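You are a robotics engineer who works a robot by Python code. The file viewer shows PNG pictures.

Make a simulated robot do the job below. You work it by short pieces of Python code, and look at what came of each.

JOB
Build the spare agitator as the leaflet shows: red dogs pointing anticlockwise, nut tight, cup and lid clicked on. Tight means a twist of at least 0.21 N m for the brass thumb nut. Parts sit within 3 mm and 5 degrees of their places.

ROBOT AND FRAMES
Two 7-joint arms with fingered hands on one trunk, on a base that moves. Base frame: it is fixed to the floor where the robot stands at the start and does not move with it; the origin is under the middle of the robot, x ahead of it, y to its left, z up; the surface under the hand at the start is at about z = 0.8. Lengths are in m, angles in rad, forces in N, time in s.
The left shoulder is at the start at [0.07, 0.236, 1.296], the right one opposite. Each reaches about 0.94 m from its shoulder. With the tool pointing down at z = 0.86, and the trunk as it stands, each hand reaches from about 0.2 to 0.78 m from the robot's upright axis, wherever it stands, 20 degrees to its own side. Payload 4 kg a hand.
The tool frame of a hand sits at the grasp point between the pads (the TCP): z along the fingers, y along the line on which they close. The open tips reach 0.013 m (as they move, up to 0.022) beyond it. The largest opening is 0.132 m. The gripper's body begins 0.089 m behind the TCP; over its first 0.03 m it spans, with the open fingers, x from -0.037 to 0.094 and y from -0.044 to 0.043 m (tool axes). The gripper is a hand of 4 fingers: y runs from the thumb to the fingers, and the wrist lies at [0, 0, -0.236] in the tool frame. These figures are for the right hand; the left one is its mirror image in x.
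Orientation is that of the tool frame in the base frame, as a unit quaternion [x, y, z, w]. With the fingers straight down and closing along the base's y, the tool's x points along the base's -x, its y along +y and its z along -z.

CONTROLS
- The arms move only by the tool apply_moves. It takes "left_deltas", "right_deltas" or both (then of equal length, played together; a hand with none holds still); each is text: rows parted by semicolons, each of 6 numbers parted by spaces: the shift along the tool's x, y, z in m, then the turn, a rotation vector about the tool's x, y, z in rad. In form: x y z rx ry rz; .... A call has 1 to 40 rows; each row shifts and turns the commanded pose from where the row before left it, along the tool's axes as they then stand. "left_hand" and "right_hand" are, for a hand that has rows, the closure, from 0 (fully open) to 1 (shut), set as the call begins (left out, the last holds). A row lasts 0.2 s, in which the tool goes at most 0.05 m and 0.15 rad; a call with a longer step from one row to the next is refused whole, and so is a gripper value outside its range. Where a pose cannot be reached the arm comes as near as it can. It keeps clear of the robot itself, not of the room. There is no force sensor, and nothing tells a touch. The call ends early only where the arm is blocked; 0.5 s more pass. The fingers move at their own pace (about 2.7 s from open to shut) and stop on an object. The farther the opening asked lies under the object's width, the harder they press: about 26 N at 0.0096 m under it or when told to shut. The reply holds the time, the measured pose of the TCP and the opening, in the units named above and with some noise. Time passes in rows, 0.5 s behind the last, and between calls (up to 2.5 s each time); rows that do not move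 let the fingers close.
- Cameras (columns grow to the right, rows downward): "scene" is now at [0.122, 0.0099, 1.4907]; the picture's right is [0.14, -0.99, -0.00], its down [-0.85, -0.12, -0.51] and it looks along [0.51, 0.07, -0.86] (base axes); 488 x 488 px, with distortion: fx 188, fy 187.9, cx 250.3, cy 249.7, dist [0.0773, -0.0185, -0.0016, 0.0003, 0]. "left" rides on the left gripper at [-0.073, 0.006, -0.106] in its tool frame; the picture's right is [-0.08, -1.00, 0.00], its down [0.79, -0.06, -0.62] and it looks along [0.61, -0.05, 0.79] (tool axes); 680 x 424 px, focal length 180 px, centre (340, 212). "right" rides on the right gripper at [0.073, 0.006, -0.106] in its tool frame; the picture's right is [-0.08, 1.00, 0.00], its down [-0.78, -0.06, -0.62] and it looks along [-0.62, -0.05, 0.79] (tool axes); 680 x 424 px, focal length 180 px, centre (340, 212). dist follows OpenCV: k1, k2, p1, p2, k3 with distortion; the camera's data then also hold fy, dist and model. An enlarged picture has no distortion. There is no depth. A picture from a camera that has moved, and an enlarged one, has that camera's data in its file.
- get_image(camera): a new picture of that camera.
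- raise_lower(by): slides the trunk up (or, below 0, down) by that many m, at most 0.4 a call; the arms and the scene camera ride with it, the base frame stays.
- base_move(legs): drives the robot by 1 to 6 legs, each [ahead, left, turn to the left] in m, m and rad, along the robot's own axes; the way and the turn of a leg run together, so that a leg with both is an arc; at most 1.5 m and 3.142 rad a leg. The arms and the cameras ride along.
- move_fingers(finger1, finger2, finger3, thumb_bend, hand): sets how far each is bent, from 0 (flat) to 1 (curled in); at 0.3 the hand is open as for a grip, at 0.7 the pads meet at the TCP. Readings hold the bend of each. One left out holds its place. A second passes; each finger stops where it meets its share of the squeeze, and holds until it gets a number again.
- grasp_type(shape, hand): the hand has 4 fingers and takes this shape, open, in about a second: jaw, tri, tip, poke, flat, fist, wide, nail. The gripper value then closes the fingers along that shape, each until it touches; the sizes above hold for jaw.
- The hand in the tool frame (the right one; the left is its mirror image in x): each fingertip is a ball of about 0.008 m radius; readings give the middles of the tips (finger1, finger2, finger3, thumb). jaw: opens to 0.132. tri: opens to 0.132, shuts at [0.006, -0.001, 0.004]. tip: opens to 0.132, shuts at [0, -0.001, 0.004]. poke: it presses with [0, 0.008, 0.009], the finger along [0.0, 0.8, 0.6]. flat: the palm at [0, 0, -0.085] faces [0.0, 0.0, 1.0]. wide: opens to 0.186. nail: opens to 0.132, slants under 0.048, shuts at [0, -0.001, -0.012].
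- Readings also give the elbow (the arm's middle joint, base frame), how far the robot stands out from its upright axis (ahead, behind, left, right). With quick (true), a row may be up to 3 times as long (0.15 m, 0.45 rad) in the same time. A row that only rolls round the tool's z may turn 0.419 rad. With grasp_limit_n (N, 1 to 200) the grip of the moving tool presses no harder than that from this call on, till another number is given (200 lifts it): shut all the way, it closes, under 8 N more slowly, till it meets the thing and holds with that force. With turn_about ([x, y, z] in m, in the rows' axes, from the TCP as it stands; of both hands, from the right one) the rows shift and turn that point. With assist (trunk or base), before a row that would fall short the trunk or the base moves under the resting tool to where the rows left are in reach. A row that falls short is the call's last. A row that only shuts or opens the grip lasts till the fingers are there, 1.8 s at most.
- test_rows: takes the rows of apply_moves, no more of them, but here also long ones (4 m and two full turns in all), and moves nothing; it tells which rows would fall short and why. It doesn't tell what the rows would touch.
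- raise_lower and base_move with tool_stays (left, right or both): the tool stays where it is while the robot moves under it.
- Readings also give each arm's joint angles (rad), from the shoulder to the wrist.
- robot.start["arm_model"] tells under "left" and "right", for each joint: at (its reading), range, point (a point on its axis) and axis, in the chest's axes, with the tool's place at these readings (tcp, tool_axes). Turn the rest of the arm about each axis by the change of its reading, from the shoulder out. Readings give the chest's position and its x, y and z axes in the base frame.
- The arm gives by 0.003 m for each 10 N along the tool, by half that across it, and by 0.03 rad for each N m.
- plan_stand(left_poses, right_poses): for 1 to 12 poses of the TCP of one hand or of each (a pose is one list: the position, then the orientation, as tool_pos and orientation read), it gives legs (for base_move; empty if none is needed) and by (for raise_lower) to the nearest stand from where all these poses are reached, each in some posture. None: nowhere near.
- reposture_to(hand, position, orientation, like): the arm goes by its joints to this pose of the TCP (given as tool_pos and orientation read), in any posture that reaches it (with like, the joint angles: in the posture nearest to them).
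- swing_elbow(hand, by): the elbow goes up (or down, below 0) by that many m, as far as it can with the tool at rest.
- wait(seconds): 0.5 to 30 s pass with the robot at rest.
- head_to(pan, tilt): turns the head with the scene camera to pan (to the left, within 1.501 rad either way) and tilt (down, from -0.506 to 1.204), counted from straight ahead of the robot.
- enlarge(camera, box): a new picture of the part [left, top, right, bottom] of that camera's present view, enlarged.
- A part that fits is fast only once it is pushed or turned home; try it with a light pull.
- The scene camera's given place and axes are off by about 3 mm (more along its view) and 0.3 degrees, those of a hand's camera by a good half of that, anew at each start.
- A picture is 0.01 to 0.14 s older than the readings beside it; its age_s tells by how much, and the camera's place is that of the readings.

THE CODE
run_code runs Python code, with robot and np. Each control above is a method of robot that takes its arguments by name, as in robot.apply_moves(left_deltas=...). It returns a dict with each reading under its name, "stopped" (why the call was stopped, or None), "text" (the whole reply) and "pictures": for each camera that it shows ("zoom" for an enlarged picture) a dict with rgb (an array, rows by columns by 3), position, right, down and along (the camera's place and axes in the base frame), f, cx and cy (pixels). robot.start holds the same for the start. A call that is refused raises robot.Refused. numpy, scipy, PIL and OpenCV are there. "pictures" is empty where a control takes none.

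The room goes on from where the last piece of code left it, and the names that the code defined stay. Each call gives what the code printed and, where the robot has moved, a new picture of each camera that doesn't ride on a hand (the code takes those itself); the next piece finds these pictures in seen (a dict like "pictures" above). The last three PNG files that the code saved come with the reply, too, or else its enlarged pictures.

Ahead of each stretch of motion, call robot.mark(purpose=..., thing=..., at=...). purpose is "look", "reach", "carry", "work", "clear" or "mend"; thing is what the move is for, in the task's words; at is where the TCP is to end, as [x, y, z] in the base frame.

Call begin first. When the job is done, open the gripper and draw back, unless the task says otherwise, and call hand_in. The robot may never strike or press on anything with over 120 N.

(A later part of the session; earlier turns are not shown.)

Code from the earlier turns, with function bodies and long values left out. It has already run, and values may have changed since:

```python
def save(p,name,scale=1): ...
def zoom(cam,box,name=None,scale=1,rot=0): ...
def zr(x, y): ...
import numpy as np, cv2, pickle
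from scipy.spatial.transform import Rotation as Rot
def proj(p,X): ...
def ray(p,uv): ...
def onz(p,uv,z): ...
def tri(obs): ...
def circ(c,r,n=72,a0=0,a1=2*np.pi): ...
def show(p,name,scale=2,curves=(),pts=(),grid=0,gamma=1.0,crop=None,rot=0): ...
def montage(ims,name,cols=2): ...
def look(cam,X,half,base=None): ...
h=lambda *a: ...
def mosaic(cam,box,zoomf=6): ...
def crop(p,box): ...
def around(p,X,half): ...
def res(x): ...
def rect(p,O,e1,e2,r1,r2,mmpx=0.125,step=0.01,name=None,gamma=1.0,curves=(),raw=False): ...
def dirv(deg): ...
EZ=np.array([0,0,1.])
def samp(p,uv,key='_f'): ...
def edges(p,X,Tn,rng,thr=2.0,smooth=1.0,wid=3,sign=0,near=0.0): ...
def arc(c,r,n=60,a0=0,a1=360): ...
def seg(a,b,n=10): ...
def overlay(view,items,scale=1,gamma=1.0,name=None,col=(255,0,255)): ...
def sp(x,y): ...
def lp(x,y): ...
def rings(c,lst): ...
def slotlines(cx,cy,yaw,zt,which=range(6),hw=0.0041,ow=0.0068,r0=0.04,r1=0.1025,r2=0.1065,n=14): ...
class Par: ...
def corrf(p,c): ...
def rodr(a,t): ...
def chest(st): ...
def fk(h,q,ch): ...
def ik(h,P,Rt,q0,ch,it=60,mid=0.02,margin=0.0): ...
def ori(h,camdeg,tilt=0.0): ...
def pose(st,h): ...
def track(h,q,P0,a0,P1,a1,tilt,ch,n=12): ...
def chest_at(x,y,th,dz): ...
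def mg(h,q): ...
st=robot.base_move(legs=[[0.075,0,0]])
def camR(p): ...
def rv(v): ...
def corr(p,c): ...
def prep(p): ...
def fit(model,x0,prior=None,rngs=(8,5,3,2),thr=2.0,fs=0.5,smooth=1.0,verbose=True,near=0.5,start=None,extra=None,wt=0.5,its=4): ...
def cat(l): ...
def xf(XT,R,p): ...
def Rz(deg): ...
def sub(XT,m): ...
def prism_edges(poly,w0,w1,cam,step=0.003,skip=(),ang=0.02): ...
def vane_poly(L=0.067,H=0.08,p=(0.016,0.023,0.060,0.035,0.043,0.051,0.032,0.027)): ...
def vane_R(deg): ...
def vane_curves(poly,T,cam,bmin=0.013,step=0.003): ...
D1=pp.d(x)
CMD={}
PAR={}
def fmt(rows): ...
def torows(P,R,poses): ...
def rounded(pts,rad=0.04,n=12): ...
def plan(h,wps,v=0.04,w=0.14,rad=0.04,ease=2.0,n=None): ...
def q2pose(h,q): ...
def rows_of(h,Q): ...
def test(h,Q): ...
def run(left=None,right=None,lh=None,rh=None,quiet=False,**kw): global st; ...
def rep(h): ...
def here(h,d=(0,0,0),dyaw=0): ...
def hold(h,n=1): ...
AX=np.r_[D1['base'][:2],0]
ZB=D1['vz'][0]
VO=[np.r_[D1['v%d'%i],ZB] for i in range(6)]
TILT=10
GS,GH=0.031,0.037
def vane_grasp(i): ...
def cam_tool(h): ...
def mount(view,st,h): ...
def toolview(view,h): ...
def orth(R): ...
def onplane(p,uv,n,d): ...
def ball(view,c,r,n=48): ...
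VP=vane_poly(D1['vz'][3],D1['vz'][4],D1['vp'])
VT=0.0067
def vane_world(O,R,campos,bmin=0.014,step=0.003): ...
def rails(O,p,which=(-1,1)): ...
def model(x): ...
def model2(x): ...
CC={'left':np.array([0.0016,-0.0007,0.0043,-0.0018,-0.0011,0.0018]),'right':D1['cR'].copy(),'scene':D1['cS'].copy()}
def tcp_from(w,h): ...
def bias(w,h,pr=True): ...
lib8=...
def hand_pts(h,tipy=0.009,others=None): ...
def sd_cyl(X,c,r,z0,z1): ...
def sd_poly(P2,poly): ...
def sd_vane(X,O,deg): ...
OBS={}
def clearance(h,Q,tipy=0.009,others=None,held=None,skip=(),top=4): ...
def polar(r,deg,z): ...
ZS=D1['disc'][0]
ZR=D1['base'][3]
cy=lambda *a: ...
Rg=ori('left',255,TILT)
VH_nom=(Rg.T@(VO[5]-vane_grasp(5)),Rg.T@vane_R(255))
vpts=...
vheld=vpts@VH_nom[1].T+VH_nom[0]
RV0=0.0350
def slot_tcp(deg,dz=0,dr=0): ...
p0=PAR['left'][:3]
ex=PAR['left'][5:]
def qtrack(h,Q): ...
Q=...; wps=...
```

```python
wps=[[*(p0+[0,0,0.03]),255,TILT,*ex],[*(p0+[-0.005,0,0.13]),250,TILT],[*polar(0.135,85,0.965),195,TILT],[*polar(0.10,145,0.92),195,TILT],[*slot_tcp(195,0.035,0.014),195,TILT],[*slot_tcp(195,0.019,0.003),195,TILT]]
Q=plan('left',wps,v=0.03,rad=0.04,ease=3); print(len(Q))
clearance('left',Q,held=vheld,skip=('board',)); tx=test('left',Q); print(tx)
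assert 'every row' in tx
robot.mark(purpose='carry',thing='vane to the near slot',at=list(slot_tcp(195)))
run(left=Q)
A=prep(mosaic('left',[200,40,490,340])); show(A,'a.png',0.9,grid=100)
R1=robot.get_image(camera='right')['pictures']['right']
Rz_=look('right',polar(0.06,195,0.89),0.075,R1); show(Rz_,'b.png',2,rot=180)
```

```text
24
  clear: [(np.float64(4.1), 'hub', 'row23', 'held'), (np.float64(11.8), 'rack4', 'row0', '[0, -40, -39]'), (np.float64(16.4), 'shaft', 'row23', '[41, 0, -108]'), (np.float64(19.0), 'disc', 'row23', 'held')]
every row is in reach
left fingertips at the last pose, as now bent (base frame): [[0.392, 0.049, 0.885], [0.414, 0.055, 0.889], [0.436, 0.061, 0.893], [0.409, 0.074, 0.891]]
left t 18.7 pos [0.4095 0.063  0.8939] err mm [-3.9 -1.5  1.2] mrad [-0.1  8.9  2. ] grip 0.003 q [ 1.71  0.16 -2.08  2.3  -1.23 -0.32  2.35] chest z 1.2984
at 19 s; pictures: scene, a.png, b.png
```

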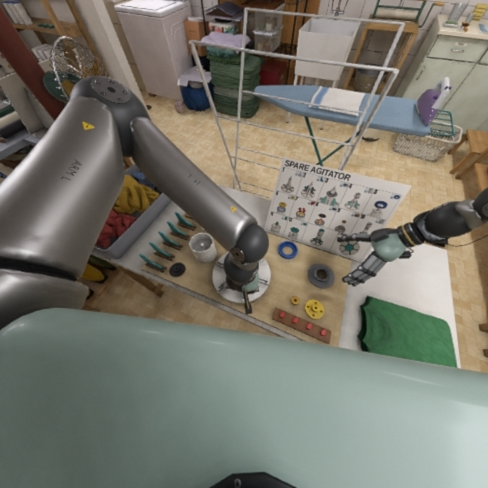

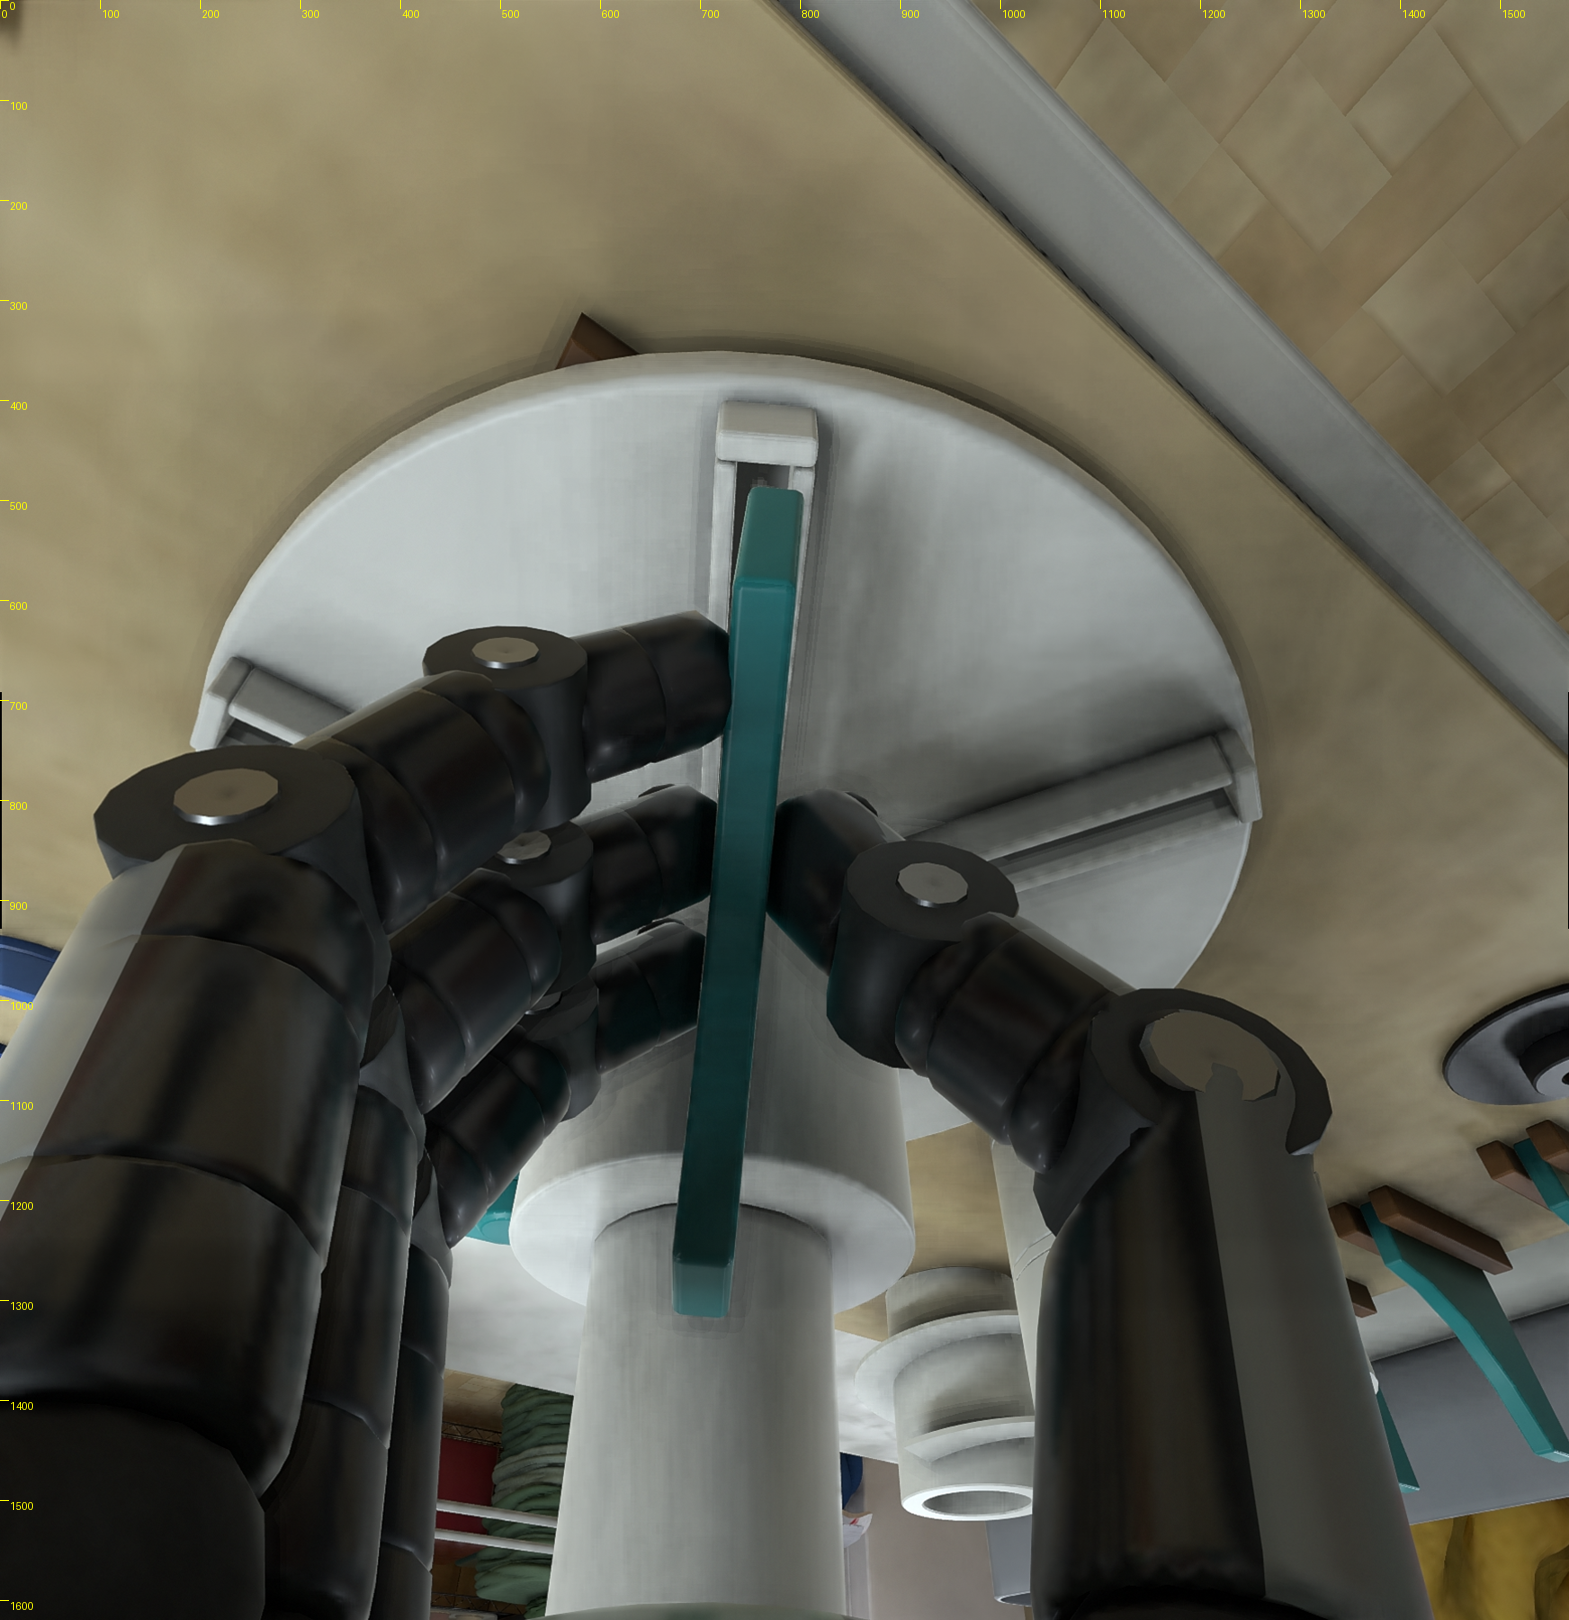

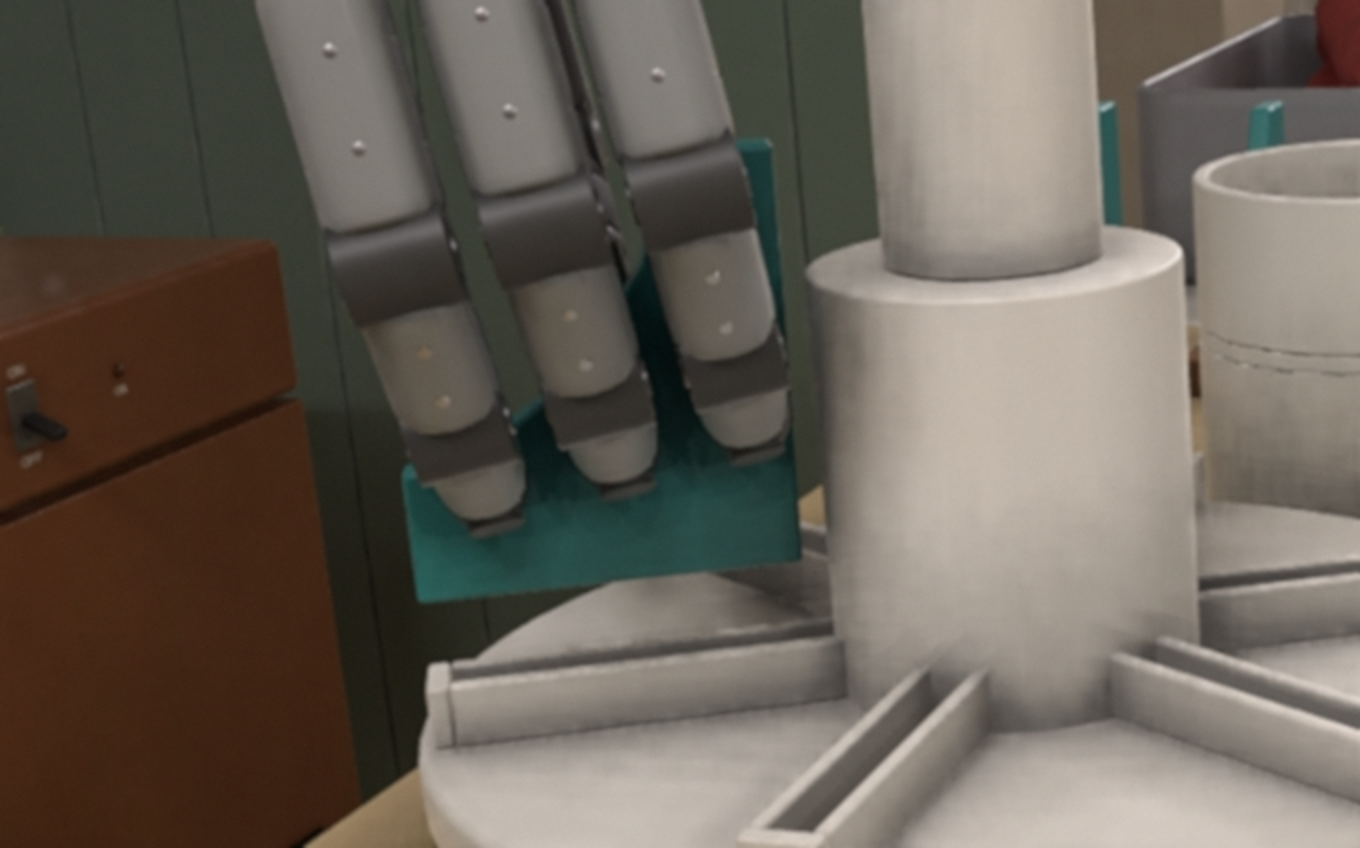

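```python
lib9=r'''
def occl_hand(view,X,h,P,R,tipy,others=None,grow=0.001):
    C,Rr=hand_pts(h,tipy,others); C=P+C@R.T; o=view['position']
    k=np.linalg.norm(C-o,axis=1)>Rr+0.018; C=C[k];Rr=Rr[k]+grow
    d=X-o; L=np.linalg.norm(d,axis=1); d=d/L[:,None]; t=d@(C-o).T; d2=((C-o)**2).sum(1)[None]-t**2
    return ((d2<Rr[None]**2)&(t>0)&(t<L[:,None])).any(1)
def occl_sdf(view,X,fs,n=70,far=0.16):
    o=view['position']; d=o-X; L=np.linalg.norm(d,axis=1); d/=L[:,None]
    s=0.002+np.linspace(0,1,n)**1.5*far; Pn=X[:,None]+np.minimum(s[None],L[:,None])[...,None]*d[:,None]; m=np.zeros(len(X),bool)
    for f in fs: m|=(f(Pn.reshape(-1,3)).reshape(len(X),n)<-0.0004).any(1)
    return m
def sil(view,c,r,z0,z1,n=12):
    d=(view['position']-c)[:2]; L=np.linalg.norm(d); a=np.arctan2(d[1],d[0]); b=np.arccos(min(1,r/L))
    return cat([seg([c[0]+r*np.cos(t),c[1]+r*np.sin(t),z0],[c[0]+r*np.cos(t),c[1]+r*np.sin(t),z1],n) for t in(a-b,a+b)])
def near_deg(view,c): d=(view['position']-c)[:2]; return np.degrees(np.arctan2(d[1],d[0]))
def base_curves(view,G,slots=range(6),top=False):
    c=AX; l=[]; nd=near_deg(view,c)
    for k in slots:
        e=dirv(15+60*k); t=np.cross(EZ,e); o=c+EZ*G['zr']
        for s in(-1,1): l.append(seg(o+e*.038+t*s*G['hw'],o+e*.101+t*s*G['hw'],24)); l.append(seg(o+e*.038+t*s*G['ow'],o+e*.101+t*s*G['ow'],12))
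        l.append(seg(o+e*G['r1']-t*.003,o+e*G['r1']+t*.003,6))
    l.append(arc(c+EZ*G['zs'],G['rd'],70,nd+70,nd+290))
    l.append(arc(c+EZ*G['zb'],G['rd'],30,nd-35,nd+35))
    l.append(arc(c+EZ*G['zh'],G['rh'],50)); l.append(sil(view,c,G['rh'],0.855,0.912)); l.append(sil(view,c,G['rs'],0.92,1.015,20))
    l.append(arc(c+EZ*G['zh'],G['rs'],16,nd-60,nd+60))
    return cat(l)
'''
open('lib9.py','w').write(lib9); exec(lib9)
G=dict(zr=ZR,hw=0.004,ow=0.0069,r1=0.103,zs=ZS,rd=0.1097,zb=ZS-0.008,zh=0.9152,rh=0.0338,rs=0.0197)
BASE_OCC=[OBS[k] for k in('hub','shaft','disc','cup')]
def sd_oriented_vane(O,R):
    def f(X):
        L=(X-O)@R; a=sd_poly(L[:,:2],VP); b=abs(L[:,2])-VT/2
        return np.maximum(a,b)-0.0005
    return f
def vane_full(campos,O,R):
    cam=(campos-O)@R; XT=vane_curves(VP,VT,cam,step=0.002); L=VP[1,0]; l=[XT]
    if cam[0]>L: l.append(seg([L,0,-.002],[L,0,.002],5))
    if abs(cam[2])>0.02: l.append(seg([0.002,0,np.sign(cam[2])*VT/2],[L-.002,0,np.sign(cam[2])*VT/2],30))
    return cat(l)
def measure_vane(vws,deg,O0,R0,tipy=0.009,free=(),rngs=(24,14,8,5,3,2),name='a.png',occ=(),bmin=-1,hand=True,sdv=(.002,.02)):
    P,R=pose(st,'left'); pp=Par()
    for i,v in enumerate(vws): pp.add('c%d'%i,CC[v['cam']],[.0015]*3+[.002]*3)
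    pp.add('v',np.zeros(6),[sdv[0]]*3+[sdv[1]]*3)
    for k in free: pp.add(k,G[k],.001)
    masks=[]
    for v in vws:
        w=corr(v,CC[v['cam']]); XT=base_curves(w,G); m=~occl_sdf(w,XT[0],BASE_OCC+[sd_oriented_vane(O0,R0)]+list(occ))
        if hand: m&=~occl_hand(w,XT[0],'left',P,R,tipy)
        VX=vane_full(w['position'],O0,R0); Xw=xf(VX,R0,O0)[0]; mv=~occl_sdf(w,Xw,BASE_OCC+list(occ))&(VX[0][:,1]>bmin)
        if v['cam']!='left' and hand: mv&=~occl_hand(w,Xw,'left',P,R,tipy)
        masks.append((m,sub(VX,mv),w))
    cen=np.array([0.03,0.03,0])
    def vp_(d):
        Rn=R0@rv(d['v'][3:]); return O0+R0@(cen+d['v'][:3])-Rn@cen,Rn
    def model(x):
        d=pp.d(x); g=dict(G); g.update({k:d[k] for k in free}); O,Rn=vp_(d); out=[]
        for i,v in enumerate(vws):
            w=corr(v,d['c%d'%i]); m,VX,w0=masks[i]
            out.append((w,sub(base_curves(w0,g),m))); out.append((w,xf(VX,Rn,O)))
        return out
    x=fit(model,pp.x,pp.sd,rngs=rngs,smooth=1.2); d=pp.d(x); m=model(x); O,Rn=vp_(d)
    print('  v sd',(pp.d(fit.sd)['v']*1000).round(2),{k:round(d[k],5) for k in free},[ (d['c%d'%i]*1000).round(1) for i in range(len(vws))])
    Rs=vane_R(deg); Os=polar(RV0,deg,G['zs'])
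    for nm,a in(('in-bottom',[0,0,0]),('out-bottom',[VP[1,0],0,0]),('in-top',[0,0.08,0])): print('  ',nm,'off (radial,up,side) mm',((O+Rn@a-Os-Rs@a)@Rs*1000).round(2))
    if name:
        ims=[overlay(m[2*i][0],[m[2*i][1],m[2*i+1][1]],min(1000/v['rgb'].shape[1],1300/v['rgb'].shape[0])) for i,v in enumerate(vws)]; montage(ims,name,2)
    return O,Rn,m[0][0],d
P,R=pose(st,'left'); O0=P+R@VH_nom[0]; R0=R@VH_nom[1]
Rw=prep(mosaic('right',[290,160,410,280]))
O,Rn,w,d=measure_vane([A,Rw],195,O0,R0,free=('ow','zb','rs','hw','rh','r1'))
b=bias(w,'left')
```

```text
n 441 of 957 med|e| 0.15 inl 0.97
  v sd [0.11 0.26 0.06 1.36 1.36 2.9 ] {'ow': np.float64(0.00483), 'zb': np.float64(0.82689), 'rs': np.float64(0.02009), 'hw': np.float64(0.00386), 'rh': np.float64(0.03395), 'r1': np.float64(0.10297)} [array([ 2.7,  0.4,  4.5, -2.5, -1.1,  1.4]), array([-0.9,  1.4,  0.6, -0.1, -0.8, -1.2])]
   in-bottom off (radial,up,side) mm [ 4.97 20.23 -0.63]
   out-bottom off (radial,up,side) mm [ 4.94 21.6   1.01]
   in-top off (radial,up,side) mm [ 3.38 20.2  -2.33]
true-cmd mm [-1.65 -0.07  2.48] mrad [-2.9  8.8  2.2]
at 19 s; pictures: a.png
```

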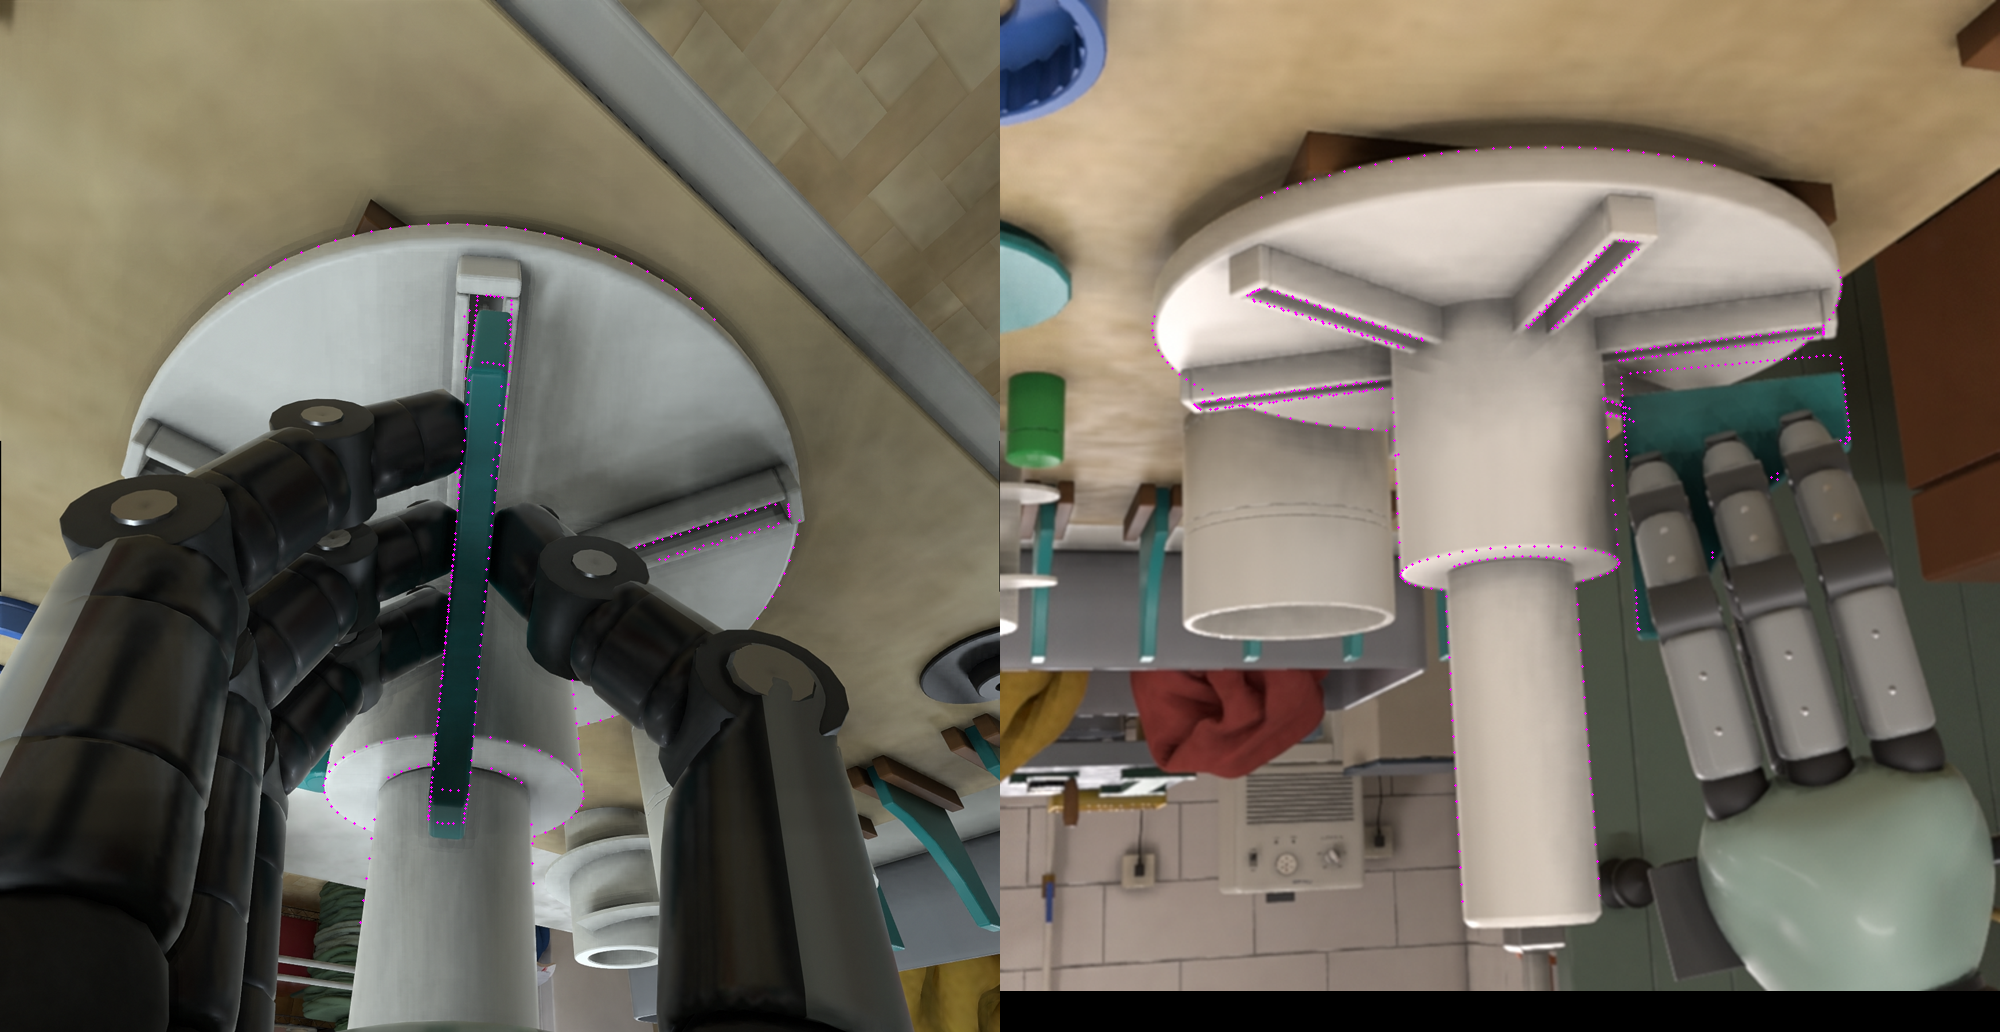

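```python
def chroma(v,kind):
    q=dict(v); f=v['rgb'].astype(np.float32); r,g,b=f[...,0],f[...,1],f[...,2]; s=r+g+b+15
    c={'teal':((g+b)/2-r)/s*2.2,'red':(r-(g+b)/2)/s*1.6,'yellow':((r+g)/2-b)/s*2.2,'blue':(b-(r+g)/2)/s*2.5,'green':(g-(r+b)/2)/s*2.2}[kind]
    c=np.clip(c,0,0.6)*300; q['_f']=np.repeat(c[...,None],3,2); return q
VP[2:,1]-=0.002; ZB=0.8127; VO=[np.r_[v[:2],ZB] for v in VO]; GH=0.035
G.update(zb=0.8269,rs=0.02,rh=0.0339,hw=0.00395)
def base_curves(view,G,slots=range(6),top=False):
    c=AX; l=[]; nd=near_deg(view,c)
    for k in slots:
        e=dirv(15+60*k); t=np.cross(EZ,e); o=c+EZ*G['zr']
        for s in(-1,1): l.append(seg(o+e*.038+t*s*G['hw'],o+e*.1015+t*s*G['hw'],30))
        l.append(seg(o+e*G['r1']-t*.003,o+e*G['r1']+t*.003,6))
    l.append(arc(c+EZ*G['zs'],G['rd'],70,nd+70,nd+290))
    l.append(arc(c+EZ*G['zb'],G['rd'],30,nd-35,nd+35))
    l.append(arc(c+EZ*G['zh'],G['rh'],50)); l.append(sil(view,c,G['rh'],0.855,0.912)); l.append(sil(view,c,G['rs'],0.92,1.015,20))
    l.append(arc(c+EZ*G['zh'],G['rs'],16,nd-60,nd+60))
    return cat(l)
def vane_full(campos,O,R,poly=None):
    """silhouette edges only"""
    poly=VP if poly is None else poly
    cam=(campos-O)@R; n=len(poly); l=[]; fr=[]; T=VT/2
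    for i in range(n):
        d=VP[(i+1)%n]-VP[i]; fr.append(np.array([d[1],-d[0]])@(cam[:2]-VP[i])>0)
    for i in range(n):
        a,b=poly[i],poly[(i+1)%n]; k=max(2,int(np.linalg.norm(VP[(i+1)%n]-VP[i])/0.002)); a,b=a+(b-a)*0.06,b-(b-a)*0.06
        for w,vis in((-T,cam[2]<-T),(T,cam[2]>T)):
            if fr[i]!=vis: l.append(seg([*a,w],[*b,w],k))
        if fr[i]!=fr[i-1]: l.append(seg([*poly[i],-T*.6],[*poly[i],T*.6],8))
    return cat(l)
def measure_vane(vws,deg,O0,R0,tipy=0.009,free=(),rngs=(30,20,12,8,5,3,2),name='a.png',occ=(),bmin=-1,hand=True,sdv=(.002,.02),dims=False):
    P,R=pose(st,'left'); pp=Par()
    for i,v in enumerate(vws): pp.add('c%d'%i,CC[v['cam']],[.0012]*3+[.002]*3)
    pp.add('v',np.zeros(6),[sdv[0]]*3+[sdv[1]]*3)
    for k in free: pp.add(k,G[k],.001)
    if dims: pp.add('dim',[0,0],.001)
    masks=[]; tv=[chroma(v,'teal') for v in vws]
    for v in vws:
        w=corr(v,CC[v['cam']]); XT=base_curves(w,G); m=~occl_sdf(w,XT[0],BASE_OCC+[sd_oriented_vane(O0,R0)]+list(occ))
        if hand: m&=~occl_hand(w,XT[0],'left',P,R,tipy)
        VX=vane_full(w['position'],O0,R0); Xw=xf(VX,R0,O0)[0]; mv=~occl_sdf(w,Xw,BASE_OCC+list(occ))&(VX[0][:,1]>bmin)
        if v['cam']!='left' and hand: mv&=~occl_hand(w,Xw,'left',P,R,tipy,grow=0.002)
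        masks.append((sub(XT,m),m,sub(VX,mv),mv,w))
    cen=np.array([0.03,0.03,0])
    def vp_(d):
        Rn=R0@rv(d['v'][3:]); return O0+R0@(cen+d['v'][:3])-Rn@cen,Rn
    def model(x):
        d=pp.d(x); g=dict(G); g.update({k:d[k] for k in free}); O,Rn=vp_(d); out=[]
        for i,v in enumerate(vws):
            w=corr(v,d['c%d'%i]); XT,m,VX,mv,w0=masks[i]
            if free: XT=sub(base_curves(w0,g),m)
            if dims:
                poly=VP.copy(); poly[2:,1]+=d['dim'][1]; poly[1:3,0]+=d['dim'][0]; VX=sub(vane_full(w0['position'],O0,R0,poly),mv)
            w2=dict(w); w2['_f']=tv[i]['_f']
            out.append((w,XT)); out.append((w2,xf(VX,Rn,O)))
        return out
    x=fit(model,pp.x,pp.sd,rngs=rngs,smooth=1.2); d=pp.d(x); m=model(x); O,Rn=vp_(d)
    print('  v sd',(pp.d(fit.sd)['v']*1000).round(2),{k:round(d[k],5) for k in free},d.get('dim'),[ (d['c%d'%i]*1000).round(1) for i in range(len(vws))])
    Rs=vane_R(deg); Os=polar(RV0,deg,G['zs'])
    for nm,a in(('in-bottom',[0,0,0]),('out-bottom',[VP[1,0],0,0]),('in-top',[0,0.078,0])): print('  ',nm,'off (radial,up,side) mm',((O+Rn@a-Os-Rs@a)@Rs*1000).round(2))
    if name:
        ims=[overlay(m[2*i][0],[m[2*i][1],m[2*i+1][1]],min(980/v['rgb'].shape[1],1300/v['rgb'].shape[0])) for i,v in enumerate(vws)]; montage(ims,name,2)
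    return O,Rn,m[0][0],d
VH_nom=(Rg.T@(VO[5]-vane_grasp(5)),Rg.T@vane_R(255))
P,R=CMD['left']; O0=P+b[:3]+R@VH_nom[0]; R0=R@VH_nom[1]
O,Rn,w,d=measure_vane([A,Rw],195,O0,R0,dims=True)
b=bias(w,'left')
```

```text
n 425 of 864 med|e| 0.16 inl 0.98
  v sd [0.24 0.11 0.05 1.18 1.25 4.43] {} [-0.0001 -0.0001] [array([ 2.5,  0.4,  4.4, -2.5, -0.1,  1.3]), array([-0.5,  1.2,  0.7, -0.4, -1.6, -1.5])]
   in-bottom off (radial,up,side) mm [ 4.6  27.98 -0.51]
   out-bottom off (radial,up,side) mm [ 4.59 27.48  0.64]
   in-top off (radial,up,side) mm [ 5.22 27.95 -2.66]
true-cmd mm [-1.63 -0.16  2.56] mrad [-2.3  8.9  3. ]
at 19 s; pictures: a.png
```

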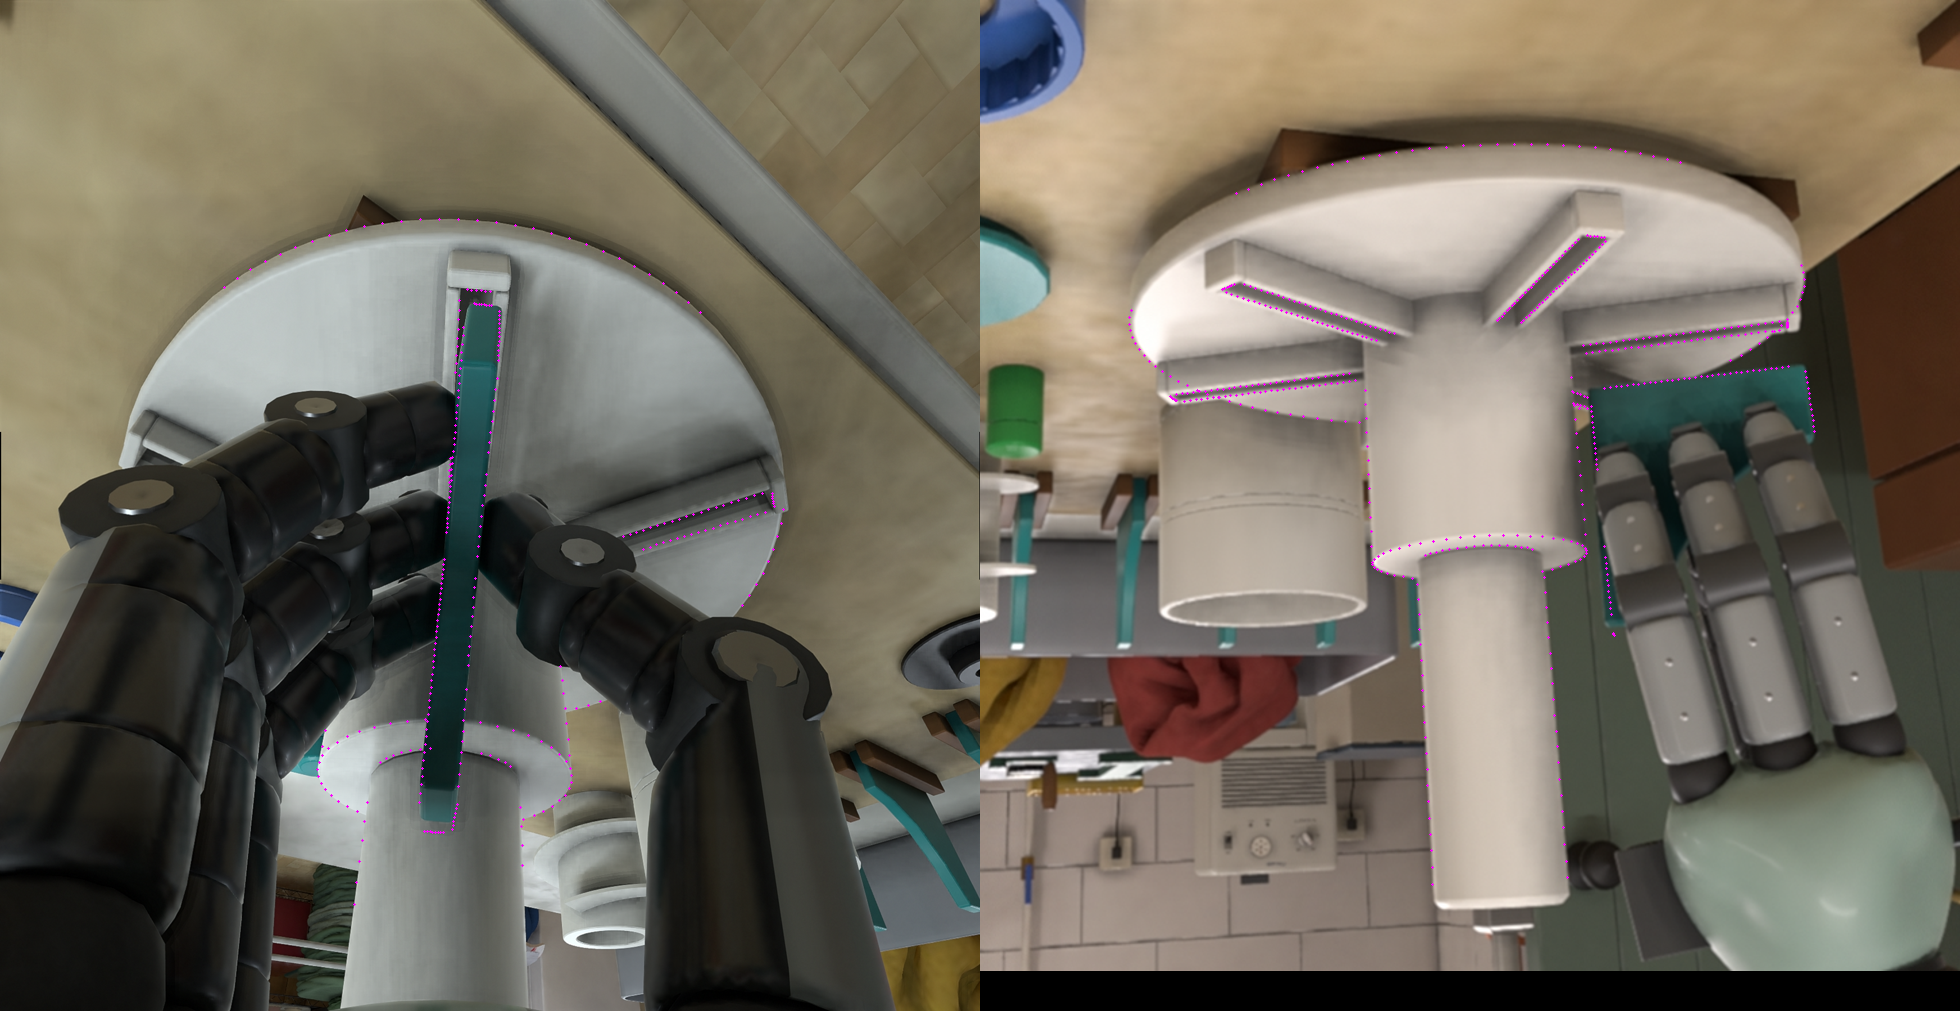

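```python
VP[2:,1]-=0.0025
O,Rn,w,d=measure_vane([A,Rw],195,O,Rn,dims=True,rngs=(14,8,5,3,2))
b=bias(w,'left'); print(VP)
Rw_=corr(Rw,d['c1']); rect(Rw_,O+Rn[:,2]*VT/2*np.sign((Rw_['position']-O)@Rn[:,2]),Rn[:,0],Rn[:,1],(-0.02,0.085),(-0.035,0.085),0.1,0.005,name='b.png',curves=[np.vstack([VP,VP[:1]])],gamma=0.7);
```

```text
n 459 of 841 med|e| 0.16 inl 0.99
  v sd [0.2  0.13 0.08 2.98 3.13 5.13] {} [0.0005 0.0006] [array([ 2.5,  0.4,  4.5, -2.7, -0.1,  1.4]), array([-0.5,  1.2,  0.8, -0.3, -1.8, -1.4])]
   in-bottom off (radial,up,side) mm [ 3.96 27.4   1.89]
   out-bottom off (radial,up,side) mm [ 3.96 27.44  1.12]
   in-top off (radial,up,side) mm [ 3.88 27.29 -2.3 ]
true-cmd mm [-1.64 -0.16  2.53] mrad [-2.2  8.8  2.9]
[[0.     0.    ]
 [0.0668 0.    ]
 [0.0668 0.0217]
 [0.051  0.0274]
 [0.0347 0.0383]
 [0.0228 0.0555]
 [0.0156 0.0756]
 [0.     0.0756]]
at 19 s; pictures: a.png, b.png
```

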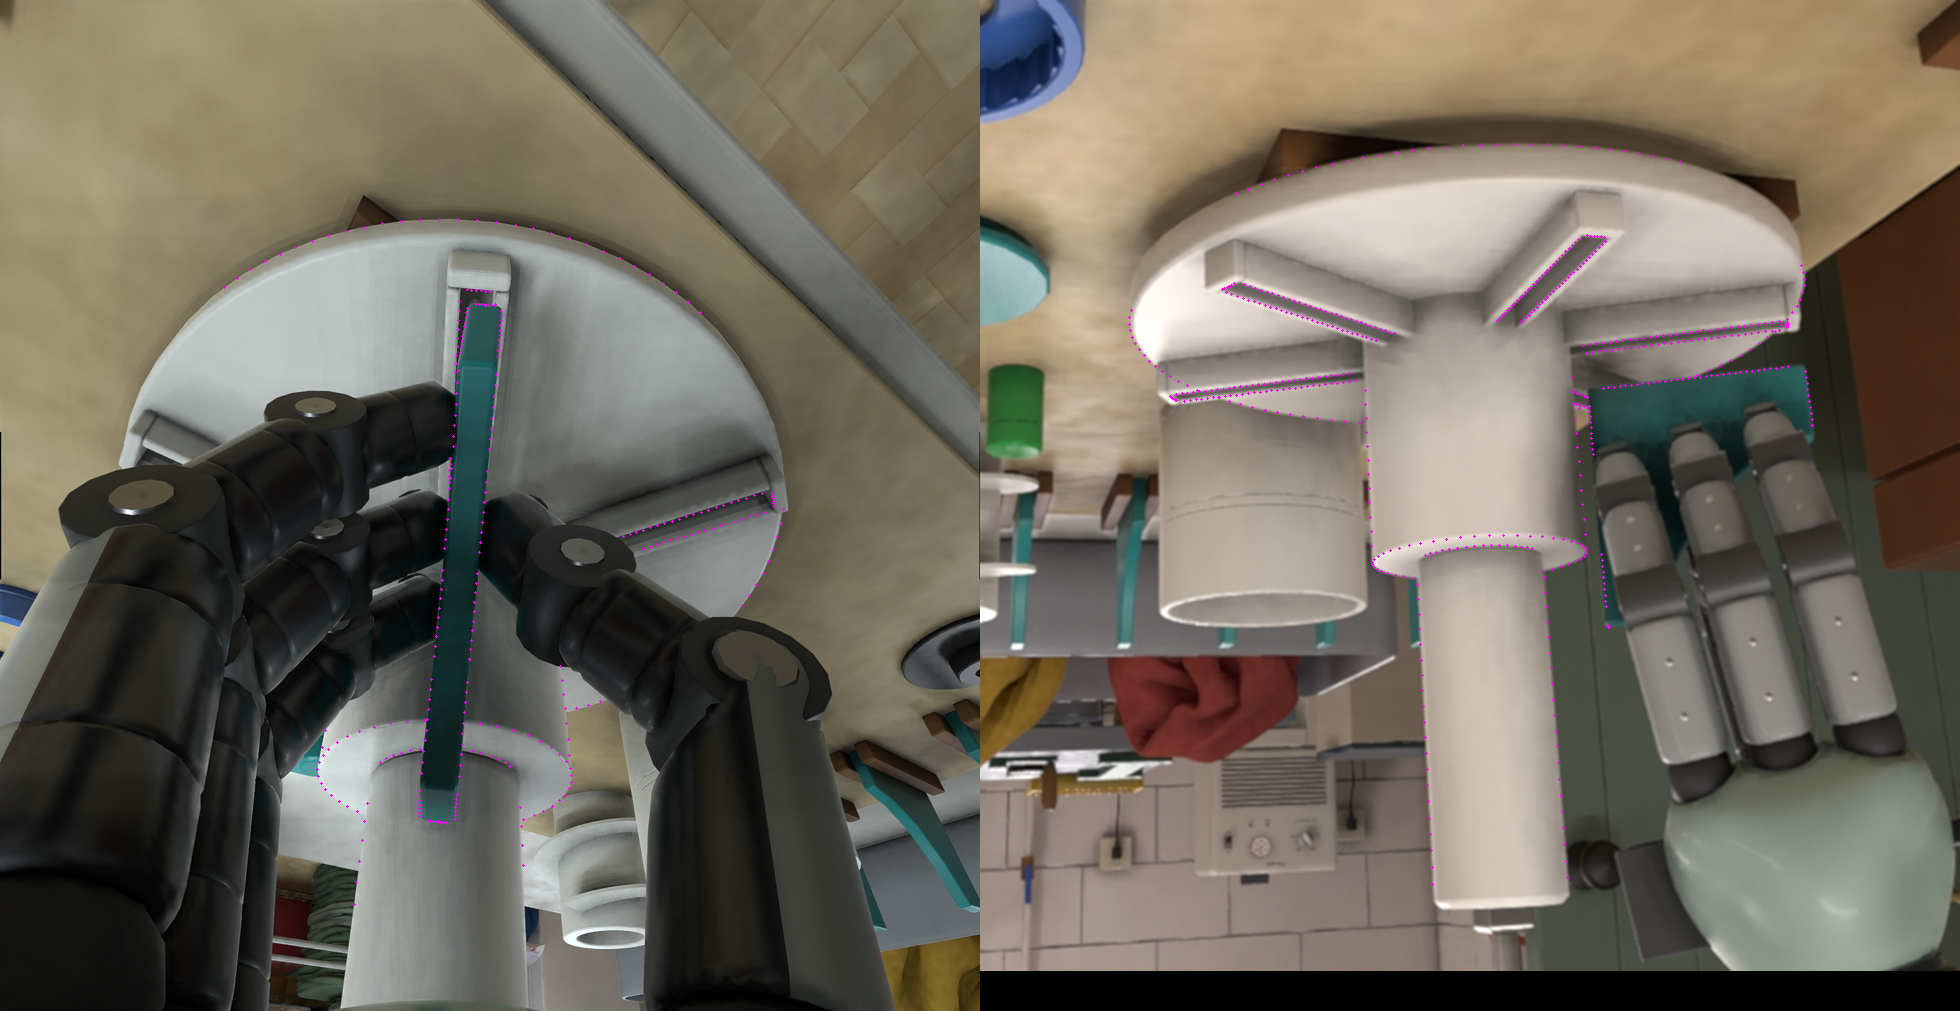

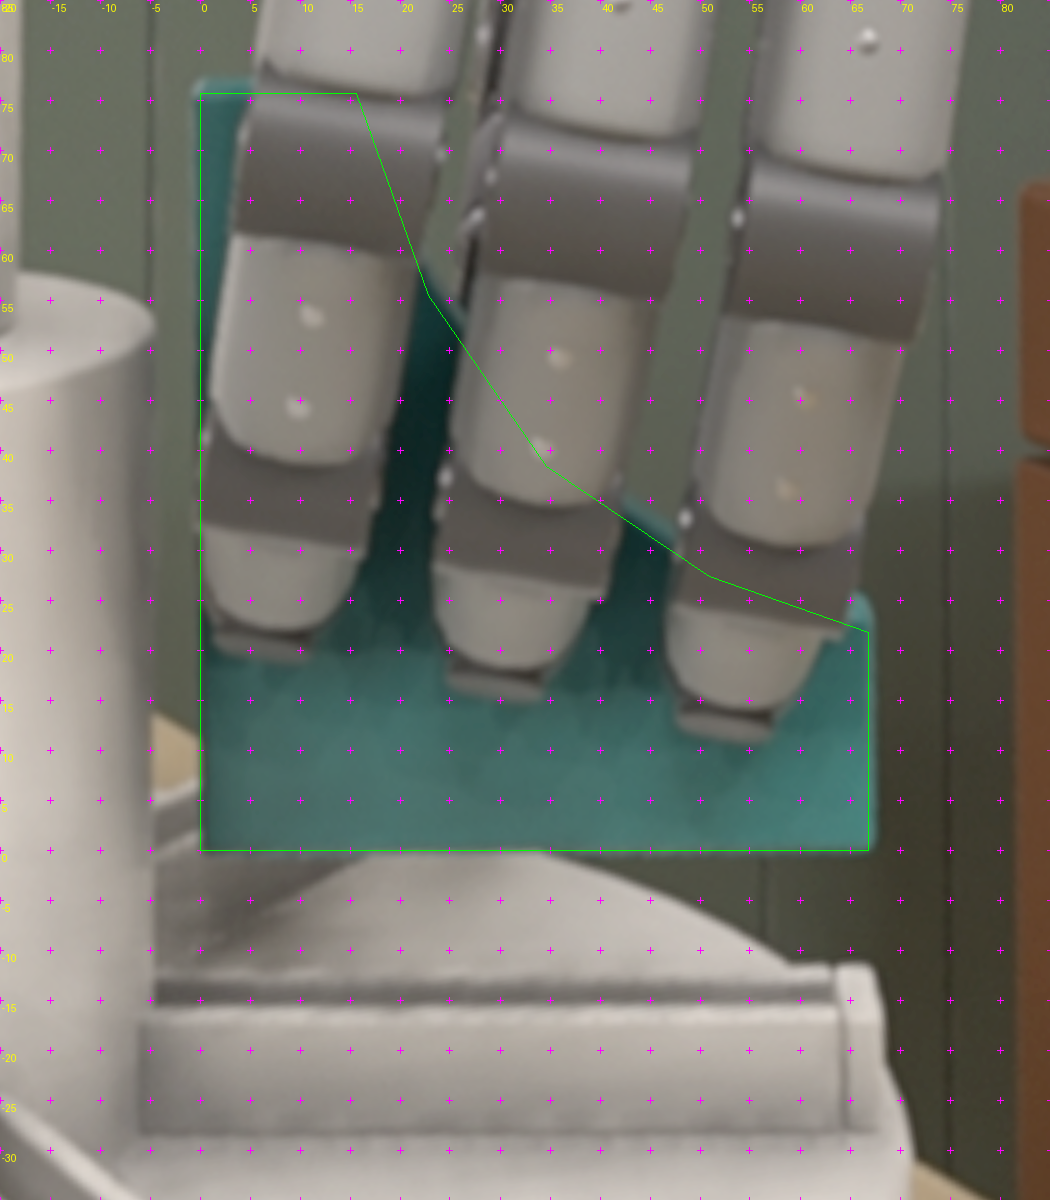

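```python
VP[2:,1]+=0.0005; VP[1:3,0]=0.067; G['zs']=ZS; ZF=0.8375
VO=[np.r_[v[:2],0.8147] for v in VO]; GH=0.033
def measure_vane(vws,deg,O0,R0,tipy=0.009,rngs=(30,20,12,8,5,3,2),name='a.png',occ=(),bmin=-1,hand=True,sdv=(.002,.03),gripped=True):
    P,R=pose(st,'left'); pp=Par()
    for i,v in enumerate(vws): pp.add('c%d'%i,CC[v['cam']],[.0012]*3+[.002]*3)
    pp.add('v',np.zeros(6),[sdv[0]]*3+[sdv[1]*.4,sdv[1]*.4,sdv[1]*.4]); pp.sd[-3]=sdv[1]
    masks=[]; tv=[chroma(v,'teal') for v in vws]
    for v in vws:
        w=corr(v,CC[v['cam']]); XT=base_curves(w,G); m=~occl_sdf(w,XT[0],BASE_OCC+[sd_oriented_vane(O0,R0)]+list(occ))
        if hand: m&=~occl_hand(w,XT[0],'left',P,R,tipy)
        VX=vane_full(w['position'],O0,R0); Xw=xf(VX,R0,O0)[0]; mv=~occl_sdf(w,Xw,BASE_OCC+list(occ))&(VX[0][:,1]>bmin)
        if v['cam']!='left' and hand: mv&=~occl_hand(w,Xw,'left',P,R,tipy,grow=0.001)
        masks.append((sub(XT,m),m,sub(VX,mv),mv,w))
    cen=np.array([0.03,0.03,0])
    def vp_(d):
        Rn=R0@rv(d['v'][3:]); return O0+R0@(cen+d['v'][:3])-Rn@cen,Rn
    def model(x):
        d=pp.d(x); O,Rn=vp_(d); out=[]
        for i,v in enumerate(vws):
            w=corr(v,d['c%d'%i]); XT,m,VX,mv,w0=masks[i]; w2=dict(w); w2['_f']=tv[i]['_f']
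            out.append((w,XT)); out.append((w2,xf(VX,Rn,O)))
        return out
    def extra(x):
        d=pp.d(x); O,Rn=vp_(d); p,Rt=tcp_from(corr(vws[0],d['c0']),'left')
        return np.array([Rn[:,2]@Rt[:,0]/0.003]) if gripped else np.zeros(1)
    x=fit(model,pp.x,pp.sd,rngs=rngs,smooth=1.2,extra=extra); d=pp.d(x); m=model(x); O,Rn=vp_(d)
    print('  v sd',(pp.d(fit.sd)['v']*1000).round(2),'yaw in hand',round(extra(x)[0]*0.003,4),[ (d['c%d'%i]*1000).round(1) for i in range(len(vws))])
    Rs=vane_R(deg); Os=polar(RV0,deg,ZF)
    for nm,a in(('in-bottom',[0,0,0]),('out-bottom',[VP[1,0],0,0]),('in-top',[0,0.076,0])): print('  ',nm,'off (radial,up,side) mm',((O+Rn@a-Os-Rs@a)@Rs*1000).round(2))
    p,Rt=tcp_from(m[0][0],'left'); global VH; VH=(Rt.T@(O-p),Rt.T@Rn)
    print('   in hand mm',((VH[0]+VH[1]@cen-VH_nom[0]-VH_nom[1]@cen)*1000).round(2),'mrad',(Rot.from_matrix(VH[1]@VH_nom[1].T).as_rotvec()*1000).round(1))
    if name:
        ims=[overlay(m[2*i][0],[m[2*i][1],m[2*i+1][1]],min(980/v['rgb'].shape[1],1100/v['rgb'].shape[0])) for i,v in enumerate(vws)]; montage(ims,name,2)
    return O,Rn,m[0][0],d
def q_for(h,O,Rn,O2,R2,base=None):
    """commanded q that brings the held part from pose (O,Rn) to (O2,R2)"""
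    P,R=CMD[h] if base is None else q2pose(h,base); dR=R2@Rn.T; Pn=O2+dR@(P-O); Rn_=dR@R; q=PAR[h] if base is None else base
    return np.r_[Pn,q[3],q[4],Rot.from_matrix(Rn_@ori(h,q[3],q[4]).T).as_rotvec()]
def vane_goal(deg,up,pitch=0,dr=0):
    """outer bottom corner 'up' above the slot floor, outer end lower by pitch degrees"""
    Rs=vane_R(deg); R2=Rs@rv([0,0,-np.radians(pitch)]); c=np.array([VP[1,0],0,0])
    return polar(RV0+dr,deg,ZF+up)+Rs@c-R2@c,R2
VH_nom=(Rg.T@(VO[5]-vane_grasp(5)),Rg.T@vane_R(255))
O,Rn,w,d=measure_vane([A,Rw],195,O,Rn,rngs=(8,5,3,2),name=None)
q=q_for('left',O,Rn,*vane_goal(195,0.0145,2.5)); print(q-PAR['left'])
run(left=plan('left',[q],v=0.008,w=0.03))
def left_shot(): return prep(mosaic('left',[225,62,465,312]))
A=left_shot(); Rw=prep(mosaic('right',[290,160,410,280]))
O,Rn,w,d=measure_vane([A,Rw],195,*vane_goal(195,0.0145,2.5),rngs=(14,8,5,3,2)); b=bias(w,'left')
```

```text
n 373 of 865 med|e| 0.18 inl 0.96
  v sd [0.16 0.13 0.13 3.72 3.37 4.06] yaw in hand -0.0006 [array([ 1.9, -0.1,  4.6, -2. , -0.9,  1.4]), array([-0.4,  1.3,  0.7, -0.3, -1.8, -1.3])]
   in-bottom off (radial,up,side) mm [ 3.99 26.49  1.83]
   out-bottom off (radial,up,side) mm [ 3.98 26.77  0.99]
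   in-top off (radial,up,side) mm [ 3.62 26.37 -2.4 ]
   in hand mm [ 1.41 -0.2  -2.16] mrad [57.   5.3 -0.4]
[ 0.0024  0.0008 -0.0105  0.      0.     -0.0411 -0.0608 -0.0135]
left t 20.2 pos [0.4136 0.0648 0.8844] err mm [-2.2 -0.5  2.2] mrad [ 0.3  5.7 -0.8] grip 0.003 q [ 1.69  0.16 -2.12  2.33 -1.22 -0.46  2.36] chest z 1.2984
  n 474 of 867 med|e| 0.15 inl 0.97
  v sd [0.11 0.08 0.06 2.2  2.3  2.98] yaw in hand -0.0012 [array([ 2. ,  0.5,  3.5, -2.3,  0. ,  1.5]), array([-0.5,  1.2,  0.5, -0.4, -1.5, -1.8])]
   in-bottom off (radial,up,side) mm [ 0.52 17.47  0.35]
   out-bottom off (radial,up,side) mm [ 0.46 14.8   0.41]
   in-top off (radial,up,side) mm [ 3.56 17.41  0.07]
   in hand mm [ 1.    0.33 -1.92] mrad [58.1 -0.7 -1.3]
true-cmd mm [-2.02  0.    2.4 ] mrad [0.3 7.8 0. ]
at 20 s; pictures: scene, a.png
```

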